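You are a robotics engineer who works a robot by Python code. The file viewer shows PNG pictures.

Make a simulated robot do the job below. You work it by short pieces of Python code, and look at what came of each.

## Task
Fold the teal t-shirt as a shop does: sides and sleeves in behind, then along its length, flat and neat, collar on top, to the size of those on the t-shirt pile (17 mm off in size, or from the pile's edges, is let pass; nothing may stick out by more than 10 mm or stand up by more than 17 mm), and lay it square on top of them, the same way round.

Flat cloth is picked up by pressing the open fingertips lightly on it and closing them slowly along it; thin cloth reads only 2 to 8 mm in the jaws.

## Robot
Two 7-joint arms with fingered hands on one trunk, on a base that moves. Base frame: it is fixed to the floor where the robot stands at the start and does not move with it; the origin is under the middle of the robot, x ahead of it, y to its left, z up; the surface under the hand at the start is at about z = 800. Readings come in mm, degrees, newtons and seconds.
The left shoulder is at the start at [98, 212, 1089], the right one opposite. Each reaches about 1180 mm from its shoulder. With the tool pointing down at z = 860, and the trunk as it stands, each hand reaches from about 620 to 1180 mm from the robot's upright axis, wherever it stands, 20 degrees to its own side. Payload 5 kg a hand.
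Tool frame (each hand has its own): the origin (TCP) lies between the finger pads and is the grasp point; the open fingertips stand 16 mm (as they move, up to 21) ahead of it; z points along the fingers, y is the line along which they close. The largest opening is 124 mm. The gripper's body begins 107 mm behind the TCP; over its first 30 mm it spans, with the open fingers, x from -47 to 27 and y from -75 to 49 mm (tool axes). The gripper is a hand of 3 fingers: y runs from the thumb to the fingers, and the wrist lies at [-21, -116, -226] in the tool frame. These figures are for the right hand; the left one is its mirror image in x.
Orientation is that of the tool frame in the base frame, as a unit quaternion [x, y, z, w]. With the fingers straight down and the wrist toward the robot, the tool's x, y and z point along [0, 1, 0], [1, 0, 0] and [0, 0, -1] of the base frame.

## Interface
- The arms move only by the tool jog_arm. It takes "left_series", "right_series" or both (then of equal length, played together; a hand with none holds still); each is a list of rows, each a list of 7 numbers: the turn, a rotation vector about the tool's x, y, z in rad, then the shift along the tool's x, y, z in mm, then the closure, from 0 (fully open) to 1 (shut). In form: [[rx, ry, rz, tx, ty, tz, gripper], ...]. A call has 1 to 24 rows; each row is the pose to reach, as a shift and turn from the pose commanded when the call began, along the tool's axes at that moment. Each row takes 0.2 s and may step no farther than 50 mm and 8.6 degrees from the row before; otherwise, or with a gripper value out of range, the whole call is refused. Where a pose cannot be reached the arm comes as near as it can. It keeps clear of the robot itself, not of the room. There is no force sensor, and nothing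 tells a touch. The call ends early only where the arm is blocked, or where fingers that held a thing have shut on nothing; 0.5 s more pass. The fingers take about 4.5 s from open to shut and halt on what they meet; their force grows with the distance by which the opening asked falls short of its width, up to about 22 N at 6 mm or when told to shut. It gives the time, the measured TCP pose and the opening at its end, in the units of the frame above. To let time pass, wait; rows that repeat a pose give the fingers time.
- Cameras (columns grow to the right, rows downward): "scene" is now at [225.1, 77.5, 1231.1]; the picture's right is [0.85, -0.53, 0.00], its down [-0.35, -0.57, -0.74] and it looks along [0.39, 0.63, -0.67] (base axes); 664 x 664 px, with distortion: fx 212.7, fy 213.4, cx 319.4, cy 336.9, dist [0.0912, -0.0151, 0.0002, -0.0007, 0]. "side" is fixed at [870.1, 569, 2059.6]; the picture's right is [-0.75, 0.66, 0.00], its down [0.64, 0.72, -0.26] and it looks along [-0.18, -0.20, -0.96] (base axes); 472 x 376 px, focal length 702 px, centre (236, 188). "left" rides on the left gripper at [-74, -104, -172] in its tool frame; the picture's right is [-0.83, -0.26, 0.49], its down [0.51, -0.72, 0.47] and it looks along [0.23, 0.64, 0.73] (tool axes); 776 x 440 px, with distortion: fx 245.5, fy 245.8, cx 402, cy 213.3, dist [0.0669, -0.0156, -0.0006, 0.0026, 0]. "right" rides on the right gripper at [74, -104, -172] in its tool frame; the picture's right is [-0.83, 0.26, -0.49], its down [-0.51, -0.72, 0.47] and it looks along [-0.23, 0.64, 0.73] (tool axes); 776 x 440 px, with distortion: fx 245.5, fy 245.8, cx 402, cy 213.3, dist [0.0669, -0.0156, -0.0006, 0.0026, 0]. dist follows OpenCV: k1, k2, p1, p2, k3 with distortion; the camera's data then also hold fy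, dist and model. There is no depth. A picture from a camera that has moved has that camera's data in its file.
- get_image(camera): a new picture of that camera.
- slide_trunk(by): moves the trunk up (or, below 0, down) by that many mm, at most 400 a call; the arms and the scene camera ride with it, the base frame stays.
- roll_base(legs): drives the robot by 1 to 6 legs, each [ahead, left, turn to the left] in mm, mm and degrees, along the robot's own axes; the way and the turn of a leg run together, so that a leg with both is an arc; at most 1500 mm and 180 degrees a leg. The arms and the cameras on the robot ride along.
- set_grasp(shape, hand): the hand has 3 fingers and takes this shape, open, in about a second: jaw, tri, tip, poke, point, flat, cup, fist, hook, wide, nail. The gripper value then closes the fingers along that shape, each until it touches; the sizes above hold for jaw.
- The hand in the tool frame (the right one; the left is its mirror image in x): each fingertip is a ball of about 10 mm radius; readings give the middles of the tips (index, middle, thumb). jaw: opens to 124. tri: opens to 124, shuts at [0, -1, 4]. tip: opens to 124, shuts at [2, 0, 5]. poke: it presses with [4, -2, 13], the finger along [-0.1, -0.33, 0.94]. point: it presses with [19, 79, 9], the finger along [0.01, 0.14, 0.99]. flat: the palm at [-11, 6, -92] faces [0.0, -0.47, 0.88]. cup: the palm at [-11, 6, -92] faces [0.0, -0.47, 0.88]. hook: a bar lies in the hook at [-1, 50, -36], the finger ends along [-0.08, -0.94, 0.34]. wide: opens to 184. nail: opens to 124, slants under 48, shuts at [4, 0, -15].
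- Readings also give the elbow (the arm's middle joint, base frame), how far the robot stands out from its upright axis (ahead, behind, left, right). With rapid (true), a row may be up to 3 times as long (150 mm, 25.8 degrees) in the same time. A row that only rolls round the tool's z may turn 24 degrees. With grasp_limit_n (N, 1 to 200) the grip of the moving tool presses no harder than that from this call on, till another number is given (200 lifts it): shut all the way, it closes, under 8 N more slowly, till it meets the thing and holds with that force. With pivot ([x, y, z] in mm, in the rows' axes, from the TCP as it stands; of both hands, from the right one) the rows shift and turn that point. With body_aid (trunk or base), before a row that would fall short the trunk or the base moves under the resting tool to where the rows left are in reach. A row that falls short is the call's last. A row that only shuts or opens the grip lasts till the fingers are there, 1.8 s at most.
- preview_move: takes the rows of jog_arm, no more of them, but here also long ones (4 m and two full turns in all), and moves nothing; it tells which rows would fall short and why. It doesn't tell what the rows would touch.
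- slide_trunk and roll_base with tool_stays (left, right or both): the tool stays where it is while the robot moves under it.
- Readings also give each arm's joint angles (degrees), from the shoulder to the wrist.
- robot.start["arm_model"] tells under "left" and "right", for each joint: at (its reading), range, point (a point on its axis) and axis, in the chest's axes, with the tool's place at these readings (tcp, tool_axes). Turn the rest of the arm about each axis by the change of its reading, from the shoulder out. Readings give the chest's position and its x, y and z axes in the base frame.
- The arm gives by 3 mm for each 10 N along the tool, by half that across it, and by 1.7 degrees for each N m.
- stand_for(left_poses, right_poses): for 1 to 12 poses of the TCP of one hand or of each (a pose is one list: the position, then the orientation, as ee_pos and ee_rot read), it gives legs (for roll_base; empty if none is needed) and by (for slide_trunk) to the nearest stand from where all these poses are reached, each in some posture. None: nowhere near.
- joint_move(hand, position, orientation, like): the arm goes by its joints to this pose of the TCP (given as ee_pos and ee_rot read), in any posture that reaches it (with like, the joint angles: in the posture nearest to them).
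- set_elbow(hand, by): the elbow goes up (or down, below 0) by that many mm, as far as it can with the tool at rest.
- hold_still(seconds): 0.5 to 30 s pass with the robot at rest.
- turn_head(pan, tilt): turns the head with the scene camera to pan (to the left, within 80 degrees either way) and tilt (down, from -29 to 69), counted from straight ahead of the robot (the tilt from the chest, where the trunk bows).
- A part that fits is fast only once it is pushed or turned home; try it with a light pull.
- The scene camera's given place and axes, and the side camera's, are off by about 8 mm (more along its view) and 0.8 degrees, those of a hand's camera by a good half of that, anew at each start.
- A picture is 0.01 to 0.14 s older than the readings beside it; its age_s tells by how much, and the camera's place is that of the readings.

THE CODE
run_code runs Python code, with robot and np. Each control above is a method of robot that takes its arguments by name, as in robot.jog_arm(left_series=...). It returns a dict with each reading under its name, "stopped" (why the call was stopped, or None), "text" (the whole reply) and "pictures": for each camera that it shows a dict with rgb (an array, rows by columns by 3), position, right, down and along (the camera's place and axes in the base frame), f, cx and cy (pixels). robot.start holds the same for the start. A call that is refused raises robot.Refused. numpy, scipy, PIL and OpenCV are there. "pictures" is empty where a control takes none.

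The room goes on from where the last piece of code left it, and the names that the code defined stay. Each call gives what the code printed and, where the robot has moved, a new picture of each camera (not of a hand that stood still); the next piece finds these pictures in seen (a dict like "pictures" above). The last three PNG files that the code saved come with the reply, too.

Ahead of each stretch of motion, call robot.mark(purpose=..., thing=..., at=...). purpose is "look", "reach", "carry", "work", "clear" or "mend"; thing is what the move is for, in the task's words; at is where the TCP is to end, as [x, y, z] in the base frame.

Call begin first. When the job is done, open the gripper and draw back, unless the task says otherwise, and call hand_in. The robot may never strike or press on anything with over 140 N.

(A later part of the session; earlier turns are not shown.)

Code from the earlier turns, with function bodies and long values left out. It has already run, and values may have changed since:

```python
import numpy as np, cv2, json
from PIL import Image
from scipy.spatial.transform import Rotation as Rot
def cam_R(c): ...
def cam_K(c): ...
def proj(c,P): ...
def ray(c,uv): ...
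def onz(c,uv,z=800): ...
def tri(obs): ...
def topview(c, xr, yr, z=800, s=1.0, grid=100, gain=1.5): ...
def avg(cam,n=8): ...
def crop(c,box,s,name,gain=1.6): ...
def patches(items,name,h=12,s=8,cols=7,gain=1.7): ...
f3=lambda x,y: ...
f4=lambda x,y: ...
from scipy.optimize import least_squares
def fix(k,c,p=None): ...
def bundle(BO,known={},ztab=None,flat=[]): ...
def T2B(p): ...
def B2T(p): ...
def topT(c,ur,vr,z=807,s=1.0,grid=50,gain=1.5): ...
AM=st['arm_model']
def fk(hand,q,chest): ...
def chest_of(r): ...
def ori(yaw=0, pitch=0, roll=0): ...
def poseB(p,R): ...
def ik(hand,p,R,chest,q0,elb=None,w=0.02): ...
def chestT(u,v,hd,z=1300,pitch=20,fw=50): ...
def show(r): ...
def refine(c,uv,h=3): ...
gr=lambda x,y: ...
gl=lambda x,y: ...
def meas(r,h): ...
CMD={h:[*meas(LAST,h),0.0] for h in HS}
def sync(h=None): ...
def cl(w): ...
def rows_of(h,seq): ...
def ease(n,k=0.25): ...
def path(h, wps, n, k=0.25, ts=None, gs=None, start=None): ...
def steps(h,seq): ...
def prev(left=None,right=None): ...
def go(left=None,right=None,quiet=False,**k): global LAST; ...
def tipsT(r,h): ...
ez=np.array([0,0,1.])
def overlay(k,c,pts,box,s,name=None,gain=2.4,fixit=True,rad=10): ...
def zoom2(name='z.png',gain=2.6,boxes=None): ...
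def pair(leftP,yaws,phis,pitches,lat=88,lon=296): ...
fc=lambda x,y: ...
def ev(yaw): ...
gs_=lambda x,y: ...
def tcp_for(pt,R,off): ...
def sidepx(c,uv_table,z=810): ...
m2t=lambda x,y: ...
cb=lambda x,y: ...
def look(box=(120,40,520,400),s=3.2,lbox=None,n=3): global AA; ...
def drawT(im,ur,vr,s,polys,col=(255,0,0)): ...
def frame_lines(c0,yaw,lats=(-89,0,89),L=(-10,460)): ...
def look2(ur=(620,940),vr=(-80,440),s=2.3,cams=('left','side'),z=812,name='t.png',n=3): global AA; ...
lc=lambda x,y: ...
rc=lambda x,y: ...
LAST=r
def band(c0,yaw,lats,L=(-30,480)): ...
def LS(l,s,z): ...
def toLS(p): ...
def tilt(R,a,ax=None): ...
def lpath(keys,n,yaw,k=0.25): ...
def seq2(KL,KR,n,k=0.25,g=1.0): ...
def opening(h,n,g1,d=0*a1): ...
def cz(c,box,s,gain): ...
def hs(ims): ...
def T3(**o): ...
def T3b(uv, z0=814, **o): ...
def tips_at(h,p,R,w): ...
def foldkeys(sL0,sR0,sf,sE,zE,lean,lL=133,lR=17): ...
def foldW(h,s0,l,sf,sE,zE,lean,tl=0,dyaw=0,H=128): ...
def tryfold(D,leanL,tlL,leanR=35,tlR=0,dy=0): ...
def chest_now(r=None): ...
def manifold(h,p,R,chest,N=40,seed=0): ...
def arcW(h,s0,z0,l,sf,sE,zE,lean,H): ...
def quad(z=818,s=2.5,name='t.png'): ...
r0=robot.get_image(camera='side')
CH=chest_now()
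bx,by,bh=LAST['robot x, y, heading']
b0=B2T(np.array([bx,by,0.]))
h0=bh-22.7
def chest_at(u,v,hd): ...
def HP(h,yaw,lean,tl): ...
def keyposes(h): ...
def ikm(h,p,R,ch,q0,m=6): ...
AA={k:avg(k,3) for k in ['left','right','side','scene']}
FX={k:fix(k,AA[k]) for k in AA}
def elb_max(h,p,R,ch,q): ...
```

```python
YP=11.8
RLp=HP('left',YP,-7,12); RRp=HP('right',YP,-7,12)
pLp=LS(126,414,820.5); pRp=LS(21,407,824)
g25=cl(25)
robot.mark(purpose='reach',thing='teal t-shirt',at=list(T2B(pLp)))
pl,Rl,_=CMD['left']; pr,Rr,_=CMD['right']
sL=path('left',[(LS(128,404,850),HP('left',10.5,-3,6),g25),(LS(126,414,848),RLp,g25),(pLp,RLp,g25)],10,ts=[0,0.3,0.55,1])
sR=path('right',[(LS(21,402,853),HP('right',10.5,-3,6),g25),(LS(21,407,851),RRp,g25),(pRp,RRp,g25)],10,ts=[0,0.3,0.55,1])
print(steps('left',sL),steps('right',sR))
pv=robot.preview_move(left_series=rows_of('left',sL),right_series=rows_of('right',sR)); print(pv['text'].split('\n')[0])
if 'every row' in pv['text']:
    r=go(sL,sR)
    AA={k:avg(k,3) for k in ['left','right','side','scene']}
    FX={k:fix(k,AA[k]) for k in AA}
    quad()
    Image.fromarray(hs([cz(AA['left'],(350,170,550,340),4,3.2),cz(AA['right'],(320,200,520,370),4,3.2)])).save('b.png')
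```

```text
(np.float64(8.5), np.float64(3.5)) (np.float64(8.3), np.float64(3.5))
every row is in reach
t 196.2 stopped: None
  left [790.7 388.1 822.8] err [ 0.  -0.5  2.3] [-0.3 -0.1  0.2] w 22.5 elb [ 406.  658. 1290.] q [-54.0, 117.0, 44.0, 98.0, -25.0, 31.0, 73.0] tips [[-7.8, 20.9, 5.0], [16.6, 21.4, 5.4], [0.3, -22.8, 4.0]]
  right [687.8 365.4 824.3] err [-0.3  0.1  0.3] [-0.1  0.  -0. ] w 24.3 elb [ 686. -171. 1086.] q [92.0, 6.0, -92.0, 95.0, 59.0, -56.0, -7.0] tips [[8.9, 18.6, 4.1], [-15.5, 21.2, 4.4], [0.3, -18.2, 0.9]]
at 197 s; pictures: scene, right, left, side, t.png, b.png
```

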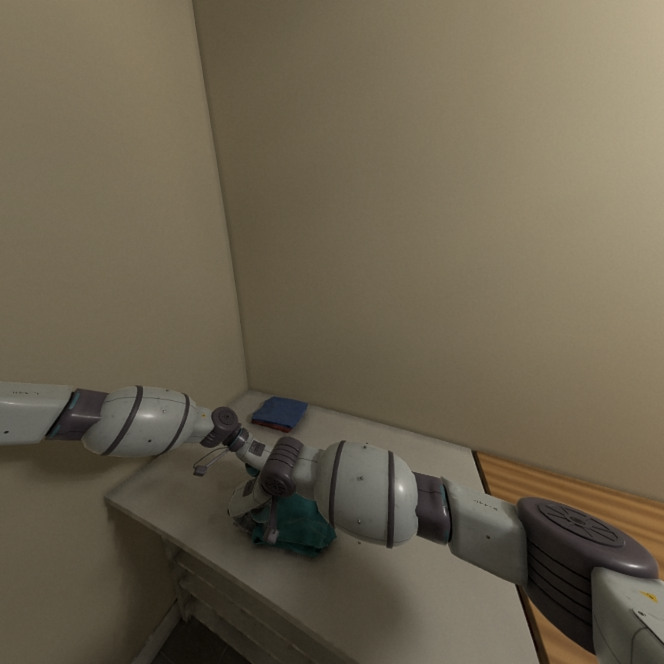

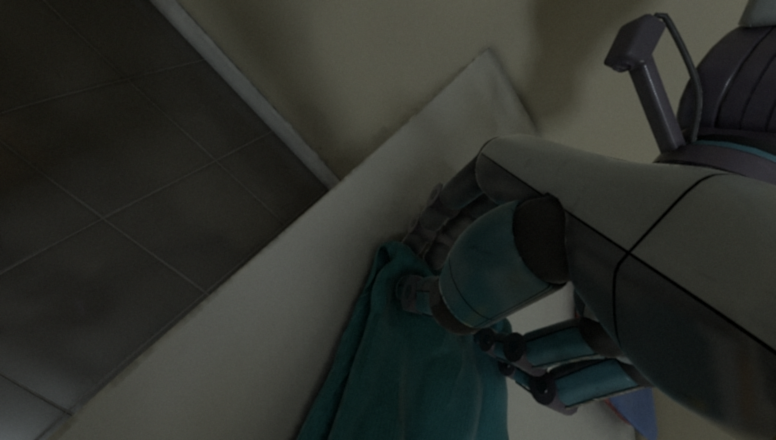

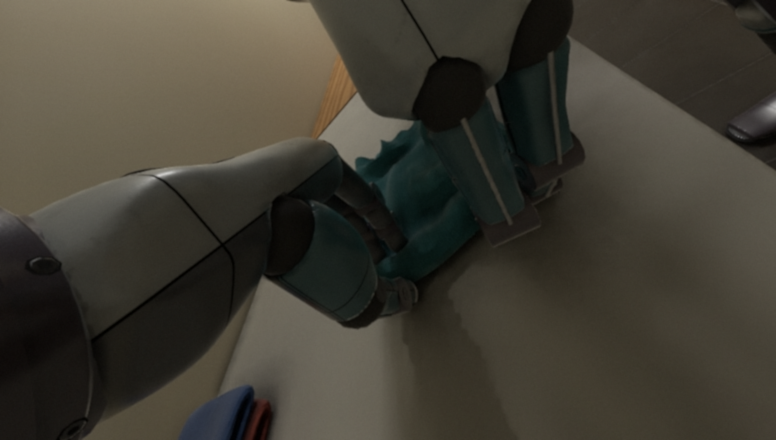

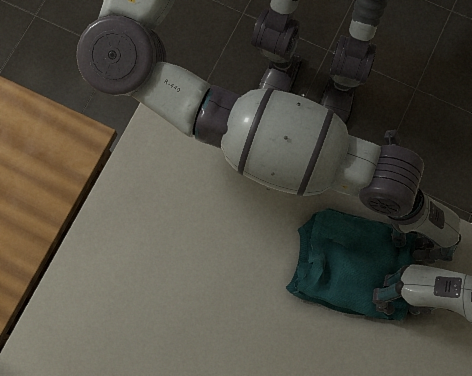

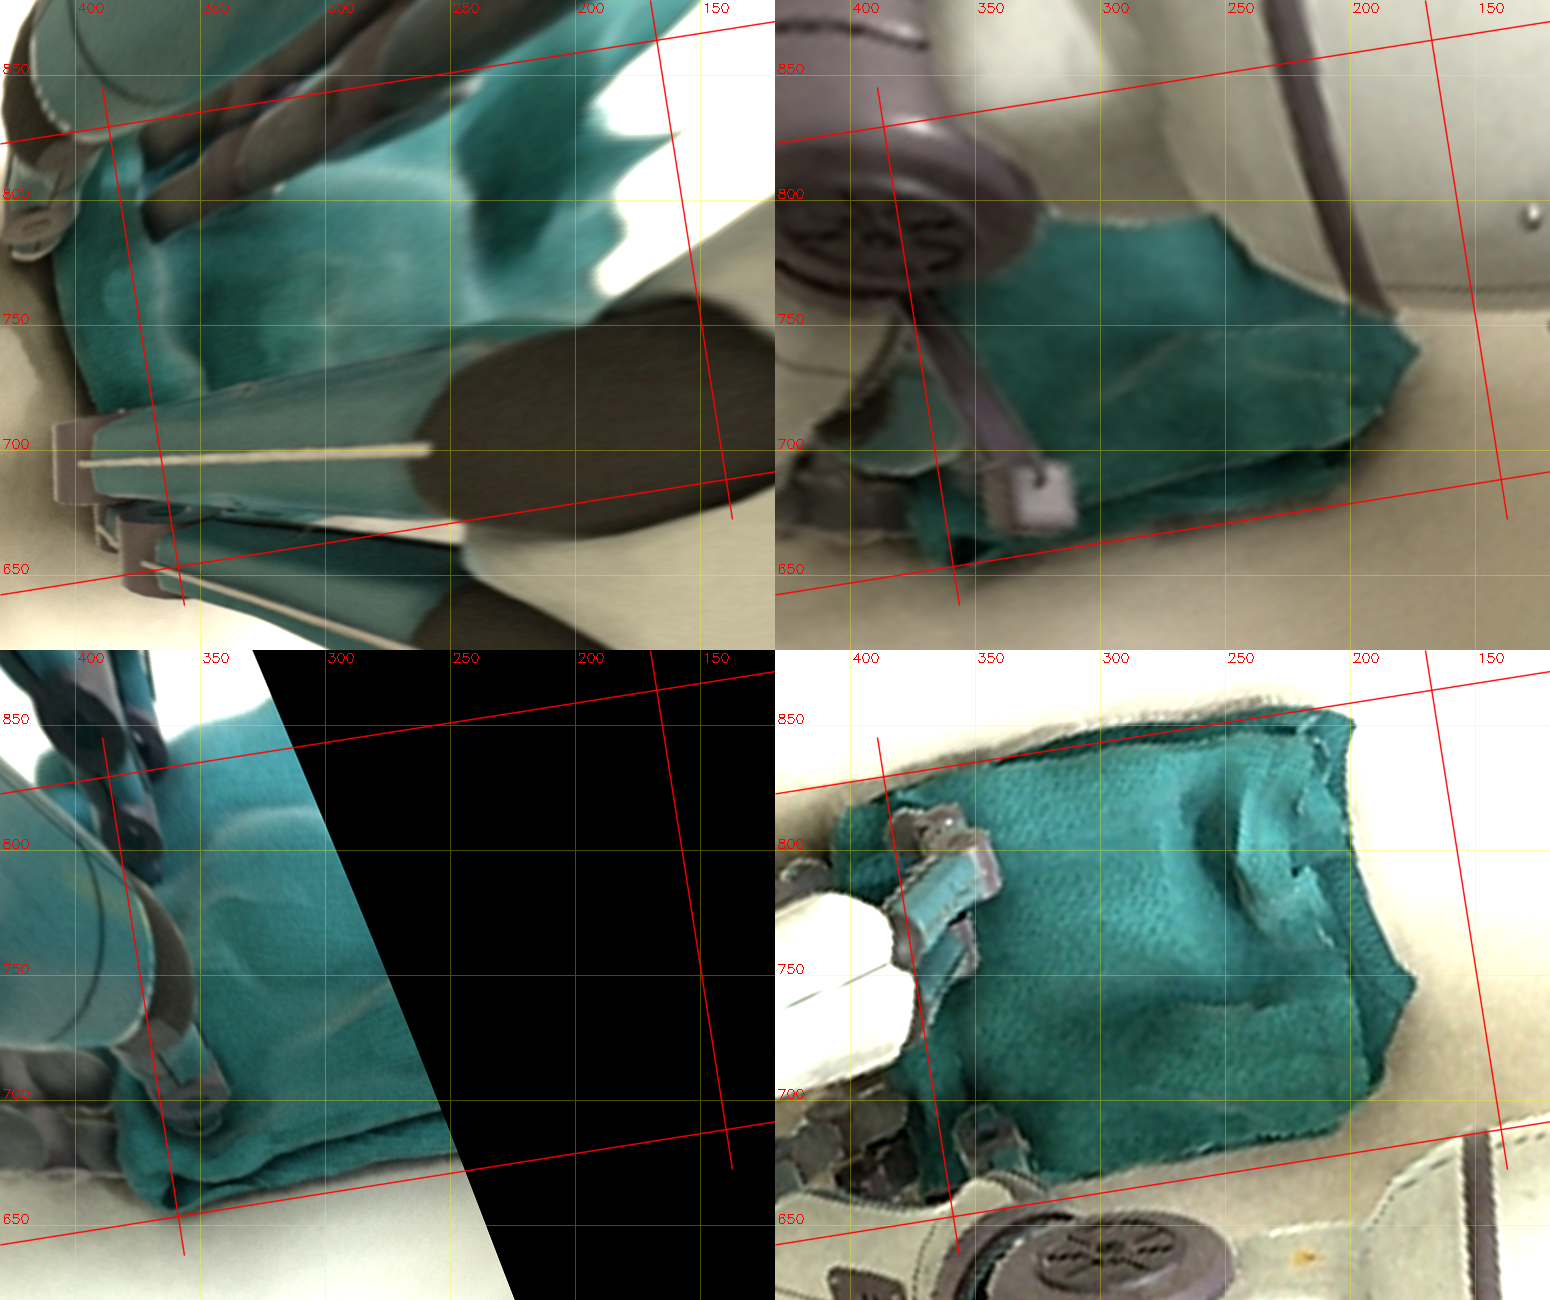

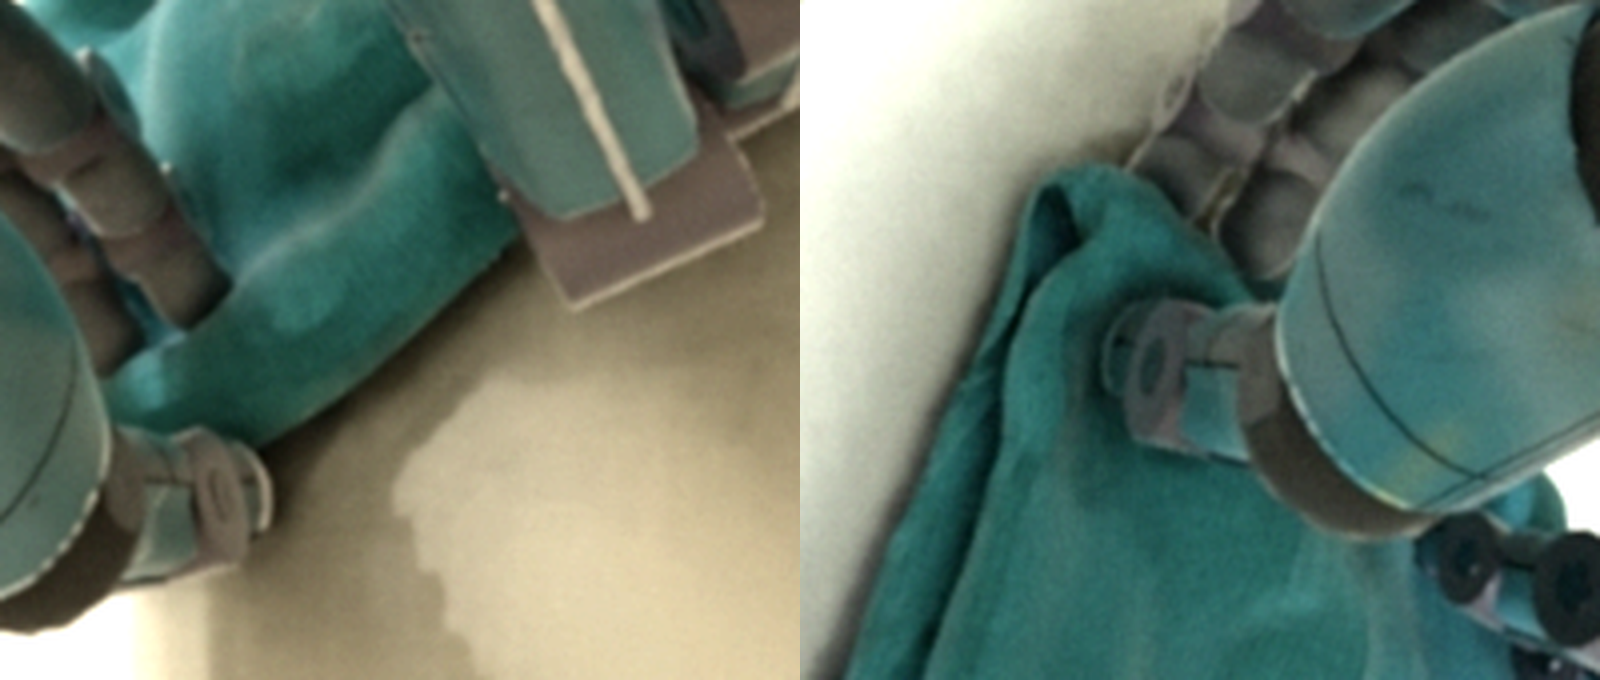

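```python
n=7
sL=[(pLp,RLp,g25+(1-g25)*(i+1)/n) for i in range(n)]+[(pLp,RLp,1.0)]*2
sR=[(pRp,RRp,g25+(1-g25)*(i+1)/n) for i in range(n)]+[(pRp,RRp,1.0)]*2
r=go(sL,sR)
b1,b2=ev(YP)
if min(r['left_width'],r['right_width'])>4:
    robot.mark(purpose='carry',thing='teal t-shirt',at=[float(x) for x in T2B(np.array([1143,465,862.]))])
    sL=path('left',[(pLp+30*ez-3*b2,HP('left',YP,-4,12),1.0),(pLp+100*ez-22*b2,HP('left',YP,0,12),1.0)],8)
    sR=path('right',[(pRp+28*ez-3*b2,HP('right',YP,-4,12),1.0),(pRp+97*ez-22*b2,HP('right',YP,0,12),1.0)],8)
    r=go(sL,sR)
Image.fromarray(hs([cz(avg('left',3),(330,130,560,380),3.4,3.2),cz(avg('right',3),(290,190,520,440),3.4,3.2)])).save('b.png')
Image.fromarray(hs([cz(avg('scene',3),(200,430,380,590),4.5,2.2),cz(avg('side',3),(270,170,472,340),4.2,3.0)])).save('c.png')
```

```text
t 199.2 stopped: None
  left [791.4 387.4 823.4] err [ 0.7 -1.2  2.9] [-0.3 -0.1  0.1] w 10.2 elb [ 406.  658. 1290.] q [-54.0, 117.0, 44.0, 98.0, -25.0, 31.0, 74.0] tips [[-8.2, 14.8, 4.5], [15.7, 13.8, 3.7], [-0.5, -6.7, 1.7]]
  right [687.8 365.5 825. ] err [-0.3  0.2  1. ] [-0.  0. -0.] w 8.4 elb [ 687. -171. 1086.] q [92.0, 6.0, -91.0, 95.0, 59.0, -56.0, -7.0] tips [[9.1, 12.5, 3.8], [-16.4, 11.1, 4.0], [1.2, -8.8, 2.0]]
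t 201.7 stopped: None
  left [795.  367.2 919.5] err [-0.2  0.2 -1. ] [0.  0.2 0.2] w 9.0 elb [ 412.  638. 1387.] q [-32.0, 122.0, 29.0, 106.0, -35.0, 28.0, 93.0] tips [[-9.5, 13.9, 3.7], [14.6, 13.1, 4.2], [-0.5, -6.7, 1.7]]
  right [692.5 344.  920.4] err [-0.1  0.3 -0.6] [-0.1  0.  -0.1] w 8.1 elb [ 700. -220. 1118.] q [96.0, 12.0, -85.0, 103.0, 66.0, -56.0, -9.0] tips [[9.1, 12.5, 3.8], [-16.3, 10.8, 2.6], [1.2, -8.8, 2.0]]
at 202 s; pictures: scene, right, left, side, b.png, c.png
```

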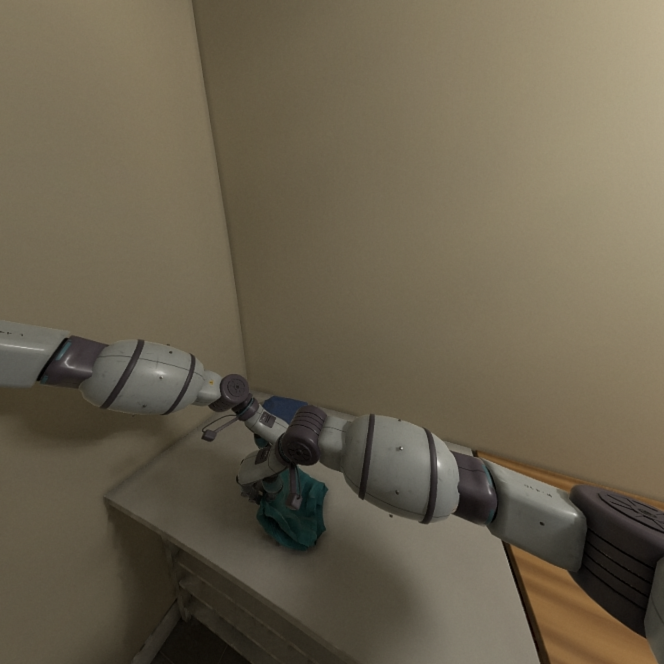

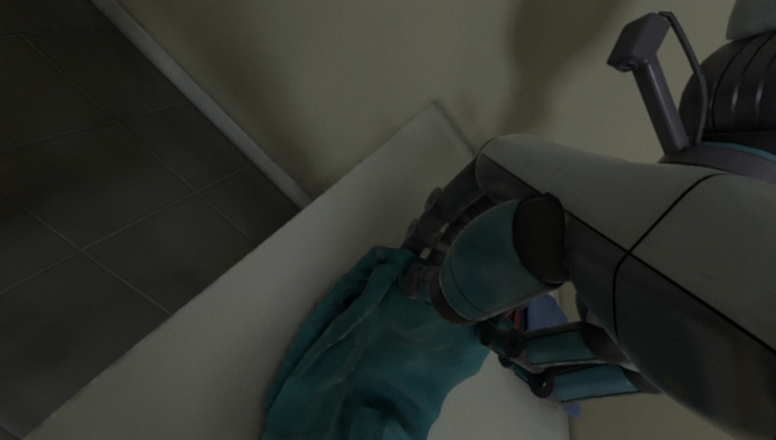

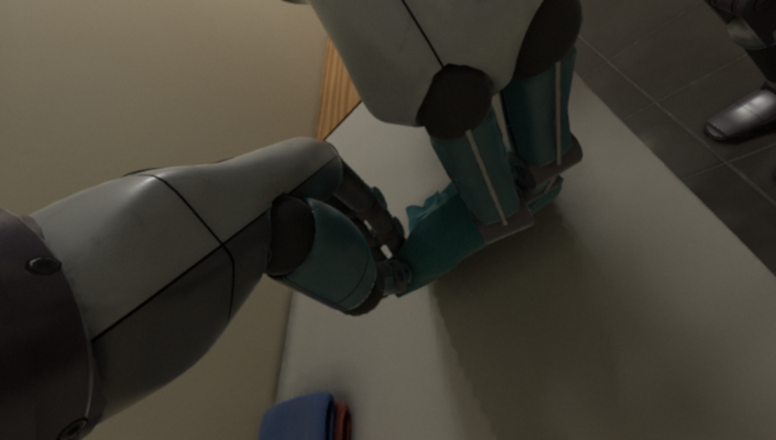

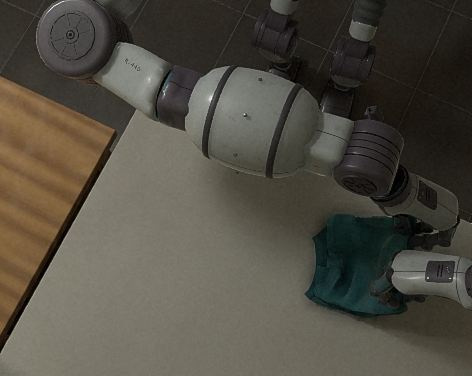

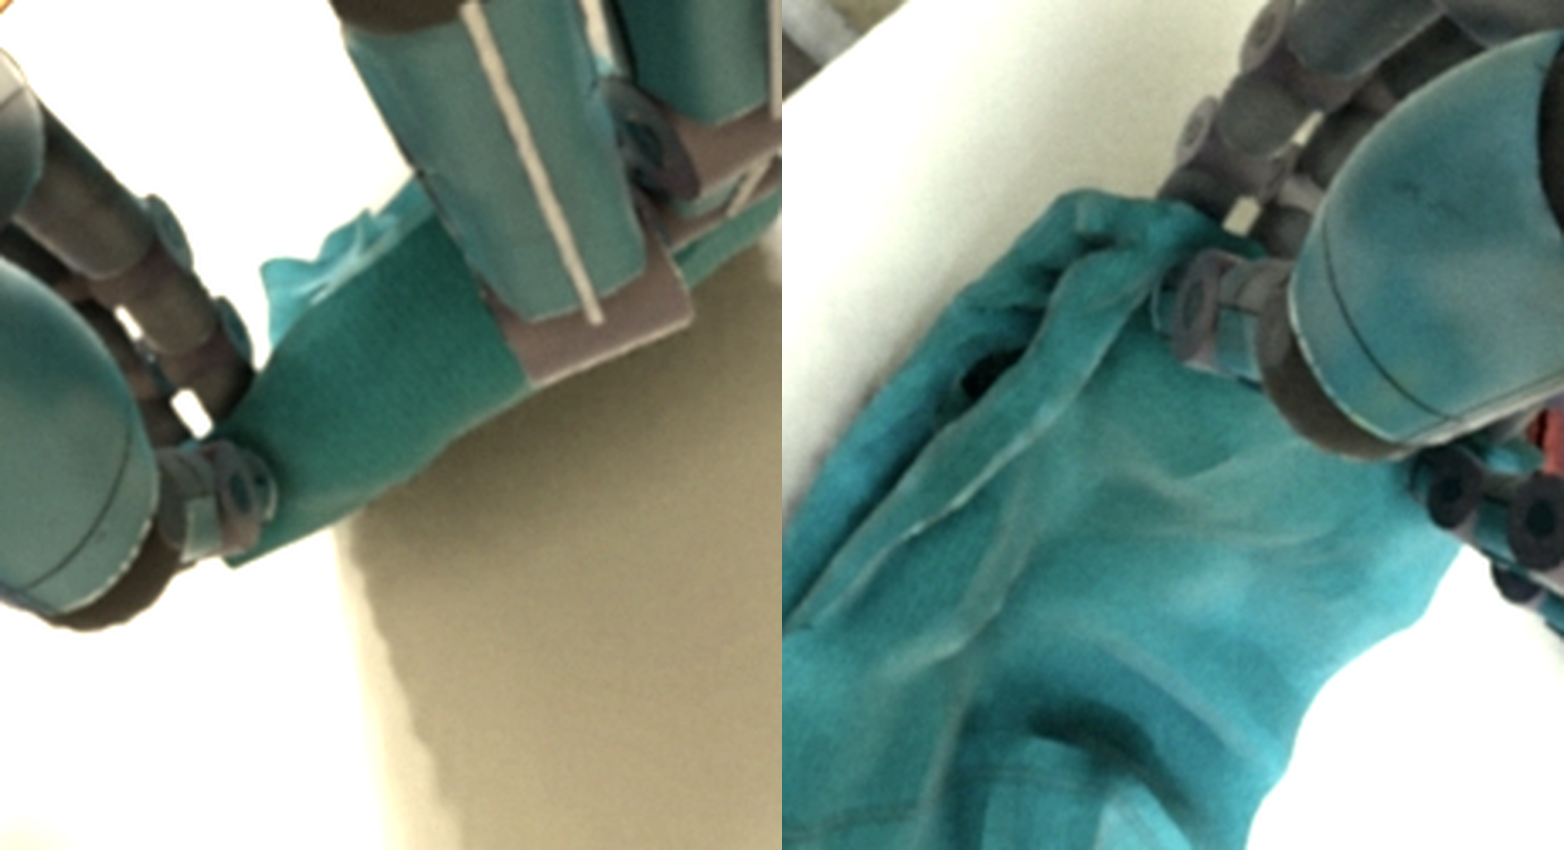

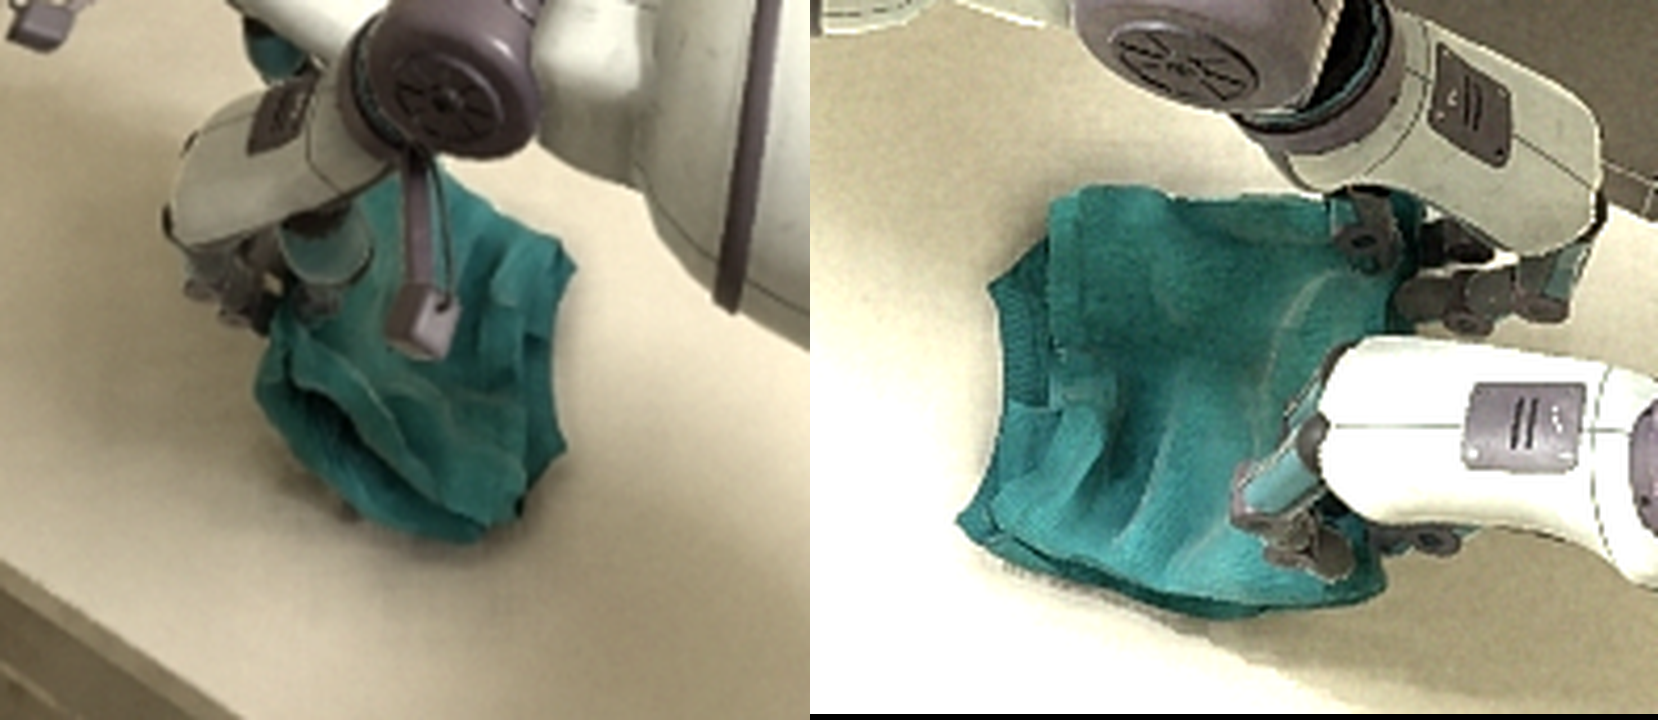

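```python
pl=CMD['left'][0]; pr=CMD['right'][0]
sL=path('left',[(np.r_[pl[:2],1088.]+10*b2,HP('left',YP,14,12),1.0)],12)
sR=path('right',[(np.r_[pr[:2],1089.]+10*b2,HP('right',YP,14,12),1.0)],12)
pv=robot.preview_move(left_series=rows_of('left',sL),right_series=rows_of('right',sR)); print(pv['text'].split('\n')[0])
if 'every row' in pv['text']:
    r=go(sL,sR)
    AA={k:avg(k,3) for k in ['left','right','side','scene']}
    Image.fromarray(hs([cz(AA['left'],(330,130,600,420),2.9,3.2),cz(AA['right'],(250,190,520,440),3,3.2)])).save('b.png')
    Image.fromarray(hs([cz(AA['scene'],(180,380,380,590),4,2.2),cz(AA['side'],(270,170,472,360),4.2,3.0)])).save('c.png')
```

```text
every row is in reach
t 204.8 stopped: None
  left [ 793.7  377.1 1087.5] err [ 0.6  0.2 -0.5] [-0. -0. -0.] w 9.0 elb [ 387.  570. 1542.] q [-7.0, 135.0, 17.0, 110.0, -38.0, 37.0, 110.0] tips [[-9.5, 13.9, 3.7], [14.3, 12.6, 4.4], [0.3, -8.2, 2.1]]
  right [ 690.9  354.1 1088.3] err [ 0.3  0.6 -0.7] [-0.1  0.1 -0.2] w 8.1 elb [ 710. -243. 1158.] q [100.0, 14.0, -73.0, 108.0, 78.0, -54.0, -12.0] tips [[9.1, 12.5, 3.8], [-16.3, 10.8, 2.6], [0.3, -8.4, 0.8]]
at 206 s; pictures: scene, right, left, side, b.png, c.png
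```

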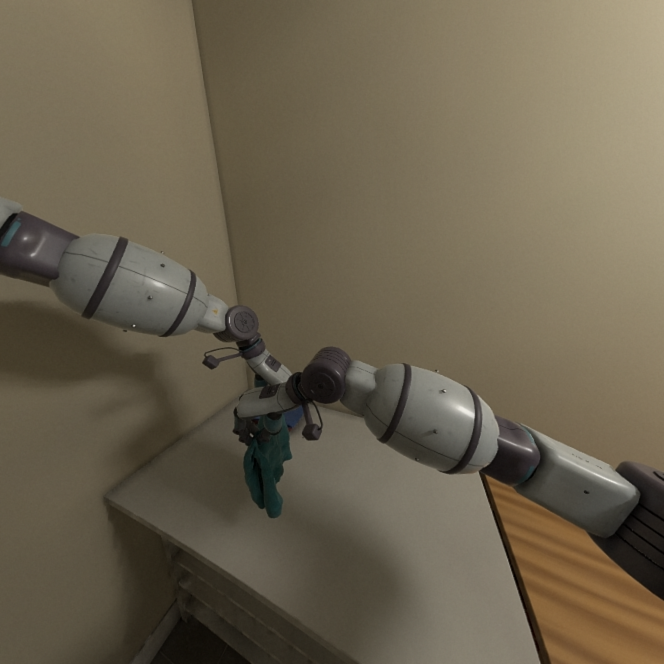

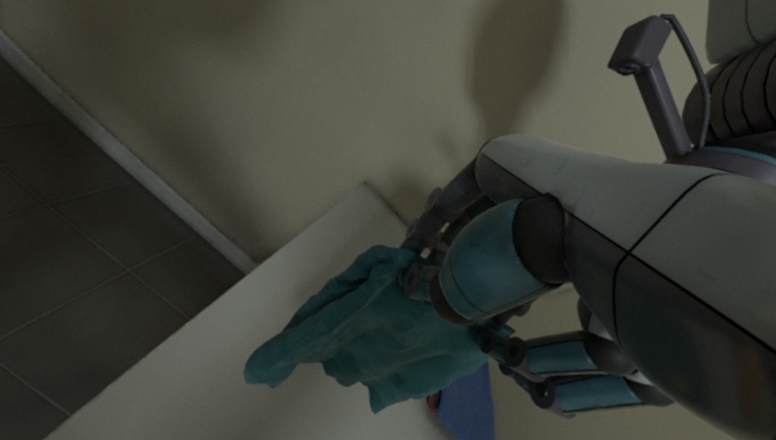

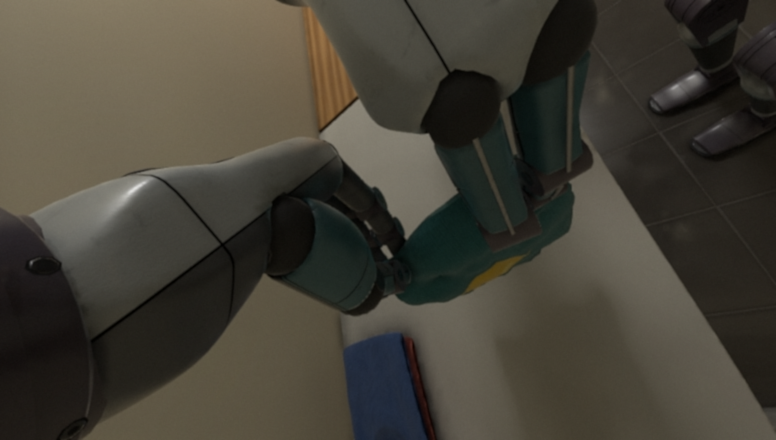

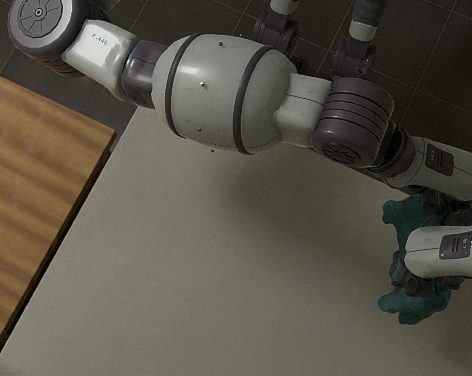

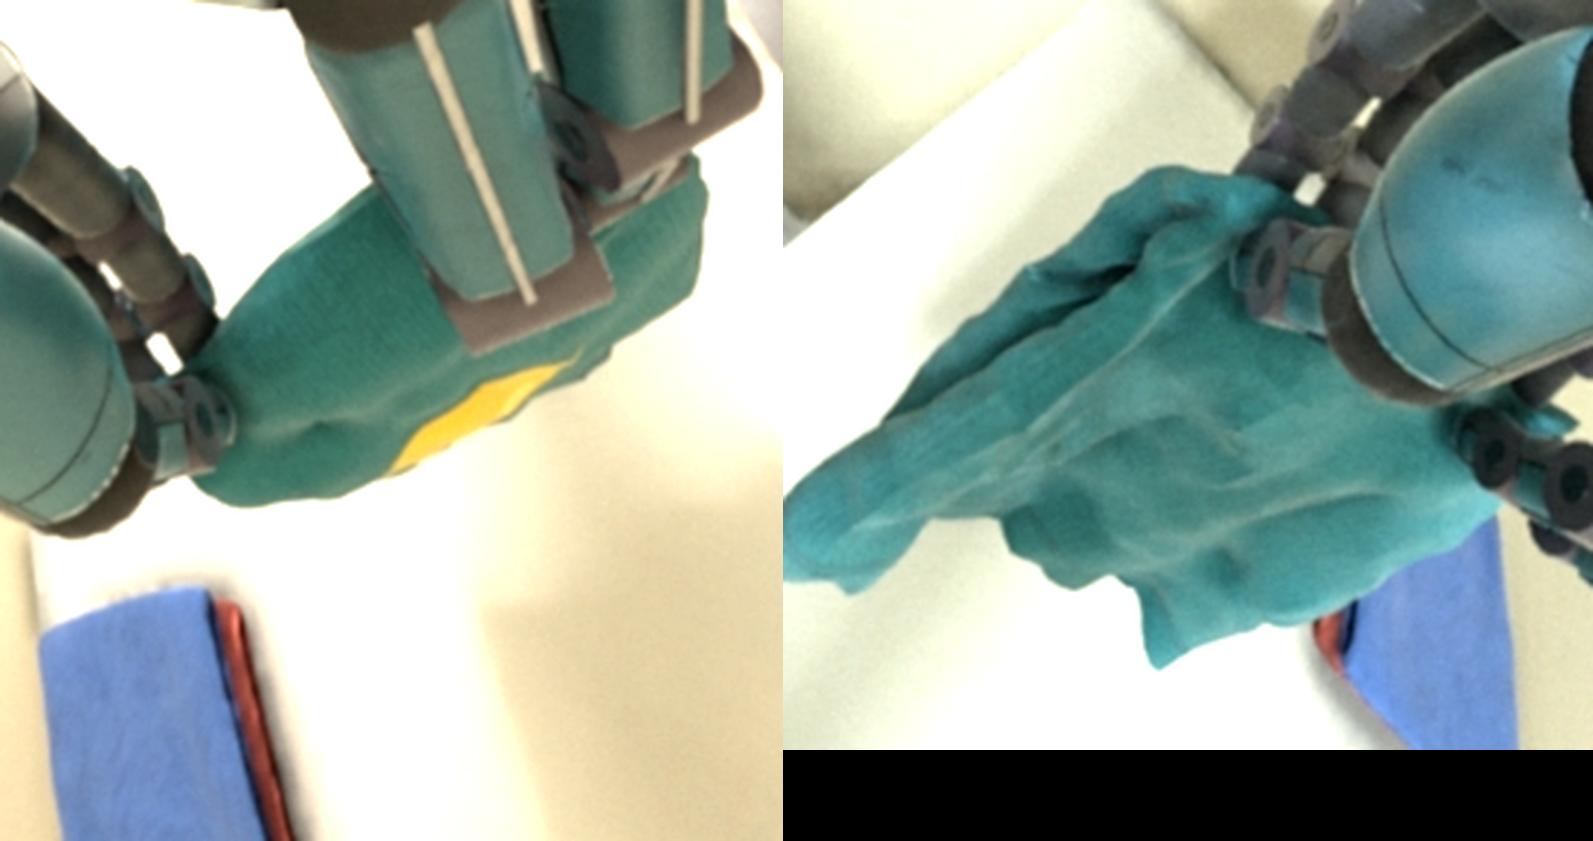

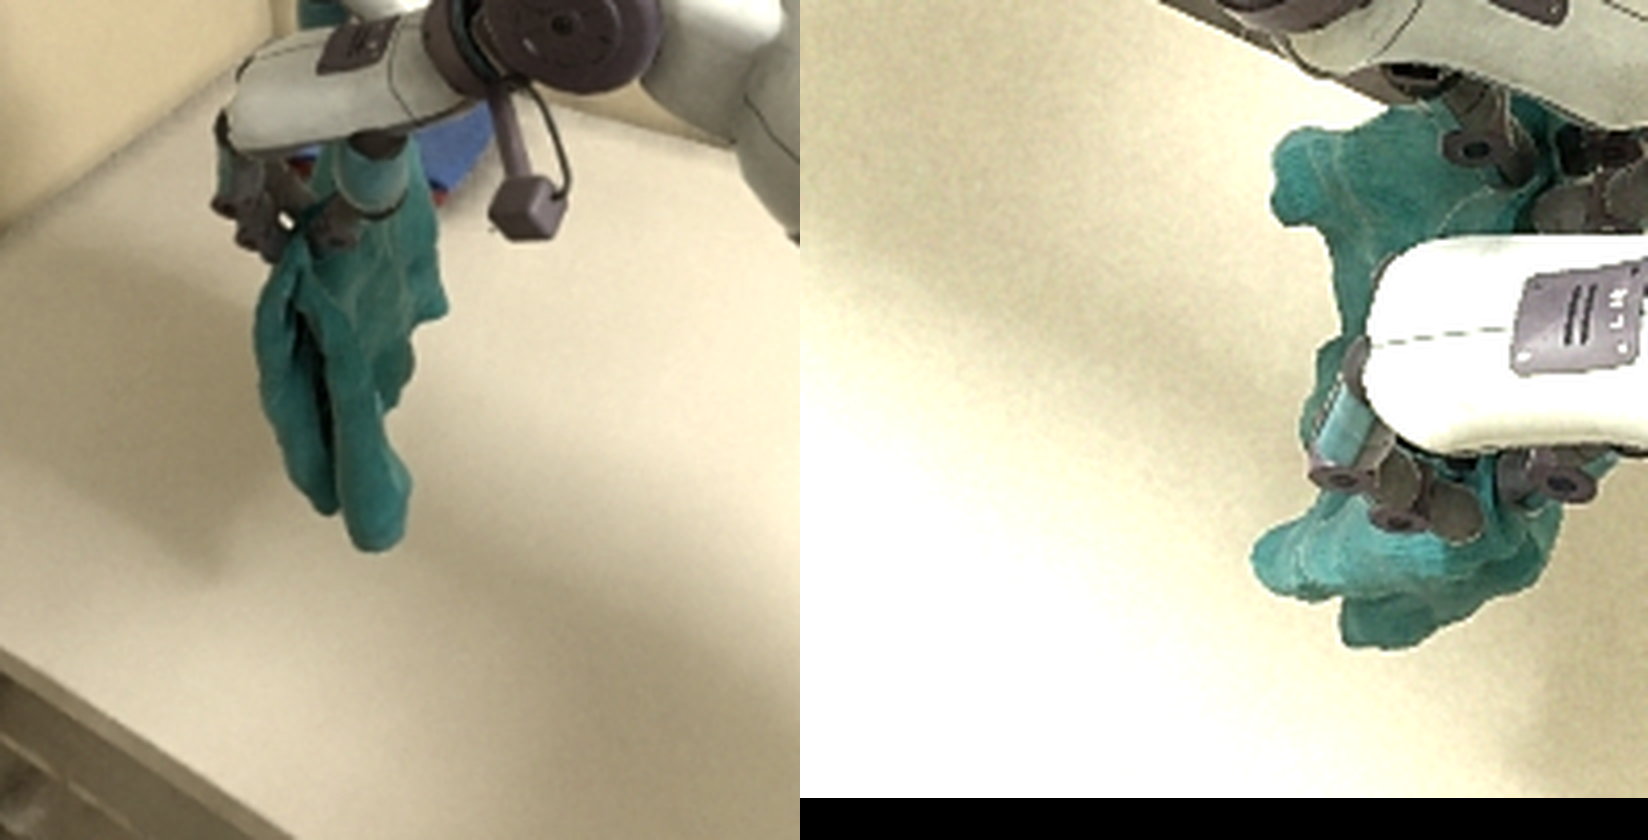

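```python
FX={k:fix(k,AA[k]) for k in AA}
c0=(CMD['left'][0]+CMD['right'][0])/2
def rel(p): d=p-c0; print('   rel l,s,z',round(d@b1),round(d@b2),round(d[2]))
rel(T3(right=(247,380),scene=(274,517),side=(385,203)))
rel(T3(right=(272,387),side=(385,222)))
rel(T3(right=(376,412),scene=(291,459),side=(379,303)))
rel(T3(right=(348,386),scene=(283,472),side=(390,272)))
print(LAST['robot x, y, heading'],LAST['stands out'])
# pile as the hand cameras see it now
ur,vr=(950,1230),(400,720)
PL=[np.array([(1000,452),(1175,462),(1164,650),(1121,672),(1022,668),(990,647),(1000,452)])]
Image.fromarray(np.hstack([drawT(topT(FX[k],ur,vr,836,2.4,50,3.0),ur,vr,2.4,PL) for k in ['left','right']])).save('t.png')
```

```text
[666.4 290.9 923. ] (np.float64(-12.1), np.float64(337.0)) [6.7, 8.5, 4.0]
   rel l,s,z -89 -57 -165
[695.6 298.4 919.9] (np.float64(18.0), np.float64(339.8)) [1.5, 1.5]
   rel l,s,z -59 -56 -169
[820.6 345.1 908.4] (np.float64(148.7), np.float64(366.3)) [3.9, 3.9, 0.7]
   rel l,s,z 73 -36 -180
[768.  340.6 917. ] (np.float64(96.0), np.float64(370.2)) [3.0, 2.8, 0.8]
   rel l,s,z 21 -29 -172
[146.8, 69.4, 28.2] [700.0, 260.0, 640.0, 370.0]
at 206 s; pictures: t.png
```

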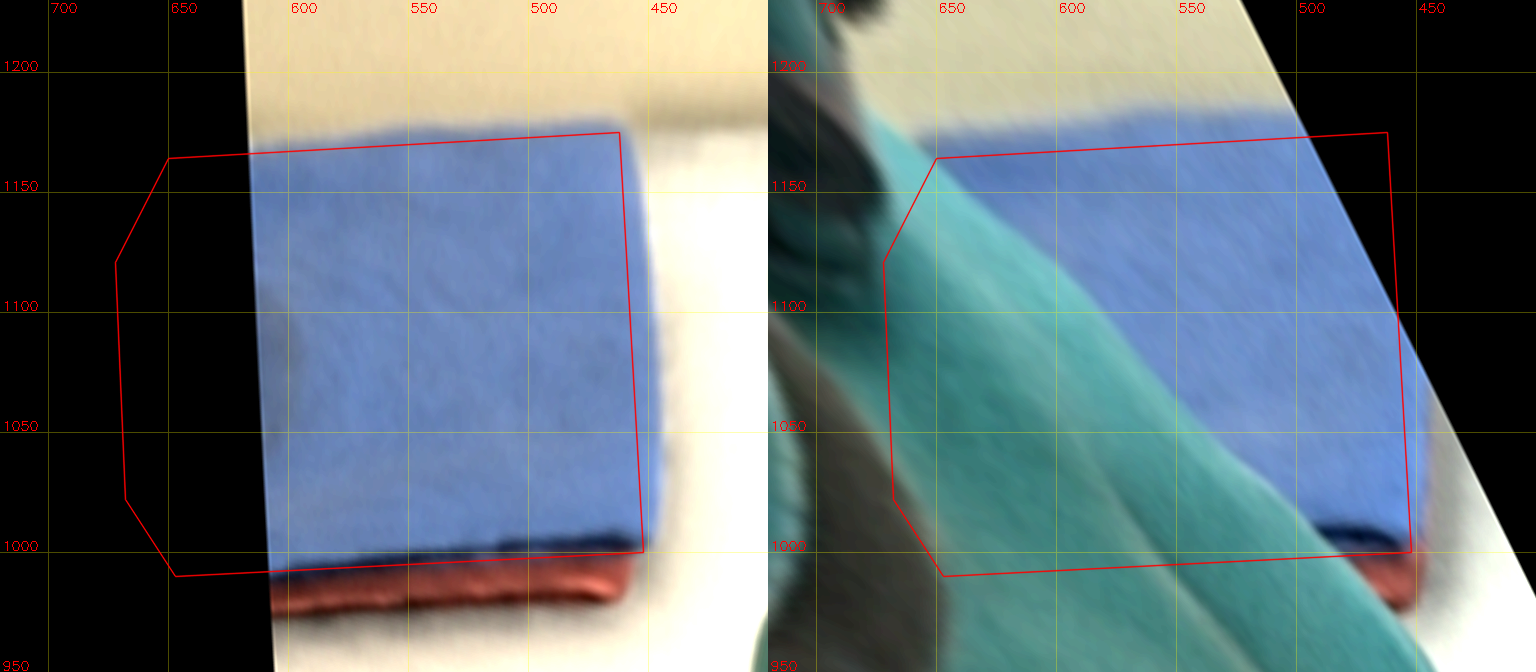

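```python
def keyposes(h,L=45,Le=38):
    u=1141 if h=='left' else 1036; v0=3 if h=='left' else -3
    return [(np.array([u-(v-460)*0.052,v+v0,z]),HP(h,3,ln,12)) for v,z,ln in [(735,1080.,L),(735,1022.,L),(600,985.,L),(520,925.,L-2),(462,865.,Le),(425,862.,25)]]
for (u,v,hd) in [(325,135,-1.5),(325,135,-4),(340,140,-4),(340,120,-3),(350,140,-5),(340,160,-6),(360,120,-4)]:
    ch=chest_at(u,v,hd); out=[]
    for h in ['left','right']:
        q=np.array(LAST[h+'_joint angles'])
        for p,R in keyposes(h):
            q,e,pts=ikm(h,p,R,ch,q,3); out.append((round(e),)+((int(elb_max(h,p,R,ch,q)),) if h=='left' else (int(pts[3][2]),)))
    print((u,v,hd),out)
```

```text
(325, 135, -1.5) [(0, 738), (0, 740), (0, 709), (0, 681), (0, 659), (0, 669), (3, 1187), (9, 1150), (0, 1120), (0, 1091), (0, 1084), (0, 1182)]
(325, 135, -4) [(0, 741), (0, 742), (0, 712), (0, 684), (0, 663), (0, 673), (21, 1185), (26, 1147), (0, 1121), (0, 1092), (0, 1084), (0, 1179)]
(340, 140, -4) [(0, 754), (0, 755), (0, 724), (0, 696), (0, 675), (0, 685), (11, 1186), (16, 1147), (0, 1119), (0, 1091), (0, 1084), (0, 1184)]
(340, 120, -3) [(0, 735), (0, 736), (0, 709), (0, 682), (0, 662), (0, 671), (20, 1186), (25, 1147), (0, 1120), (0, 1091), (0, 1084), (0, 1185)]
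(350, 140, -5) [(0, 759), (0, 761), (0, 731), (0, 703), (0, 682), (0, 692), (14, 1184), (19, 1144), (0, 1116), (0, 1088), (0, 1081), (0, 1184)]
(340, 160, -6) [(0, 772), (0, 774), (0, 741), (0, 711), (0, 689), (0, 699), (9, 1185), (14, 1145), (0, 1117), (0, 1089), (0, 1082), (0, 1180)]
(360, 120, -4) [(0, 746), (0, 747), (0, 720), (0, 694), (0, 675), (0, 684), (19, 1182), (24, 1142), (0, 1115), (0, 1086), (0, 1080), (0, 1187)]
at 206 s; pictures: none, as the robot has not moved
```

```python
for (u,v,hd) in [(333,140,-0.5),(333,140,0.5),(333,140,-1.5)]:
    ch=chest_at(u,v,hd); out=[]
    for h in ['left','right']:
        q=np.array(LAST[h+'_joint angles'])
        for p,R in keyposes(h):
            q,e,pts=ikm(h,p,R,ch,q,2); out.append(round(e))
    print((u,v,hd),out)
robot.mark(purpose='carry',thing='teal t-shirt',at=[float(x) for x in T2B(np.array([1141,465,865.]))])
r=robot.roll_base(legs=[[179,122,-6.3]]); LAST=r; sync(); show(r)
print(r['robot x, y, heading'],B2T(np.r_[r['robot x, y, heading'][:2],0]))
AA={k:avg(k,4) for k in ['left','right','scene']}
FX={k:fix(k,AA[k]) for k in AA}
Image.fromarray(np.hstack([drawT(topT(FX[k],ur,vr,836,2.4,50,3.0),ur,vr,2.4,PL) for k in ['left','right']])).save('t.png')
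```

```text
(333, 140, -0.5) [0, 0, 0, 0, 0, 0, 0, 0, 0, 0, 0, 0]
(333, 140, 0.5) [0, 0, 0, 0, 0, 0, 0, 0, 0, 0, 0, 0]
(333, 140, -1.5) [0, 0, 0, 0, 0, 0, 0, 0, 0, 0, 0, 0]
t 208.2 stopped: None
left T [1006.   436.1 1087.6] w 9.0 elbowT [ 623.  672. 1542.] q [-6.8, 135.2, 17.0, 110.0, -37.5, 37.0, 110.5] tips [[-9.5, 13.9, 3.7], [14.3, 12.6, 4.4], [-1.7, -7.8, 2.1]]
right T [ 901.2  423.9 1088.8] w 8.1 elbowT [ 856. -172. 1158.] q [100.5, 14.5, -73.3, 107.8, 77.7, -53.5, -11.9] tips [[9.1, 12.5, 3.8], [-16.3, 10.8, 2.6], [0.6, -8.6, 1.1]]
[257.7, 255.5, 21.8] [336.33705947 136.26049475   0.        ]
at 210 s; pictures: scene, right, left, side, t.png
```

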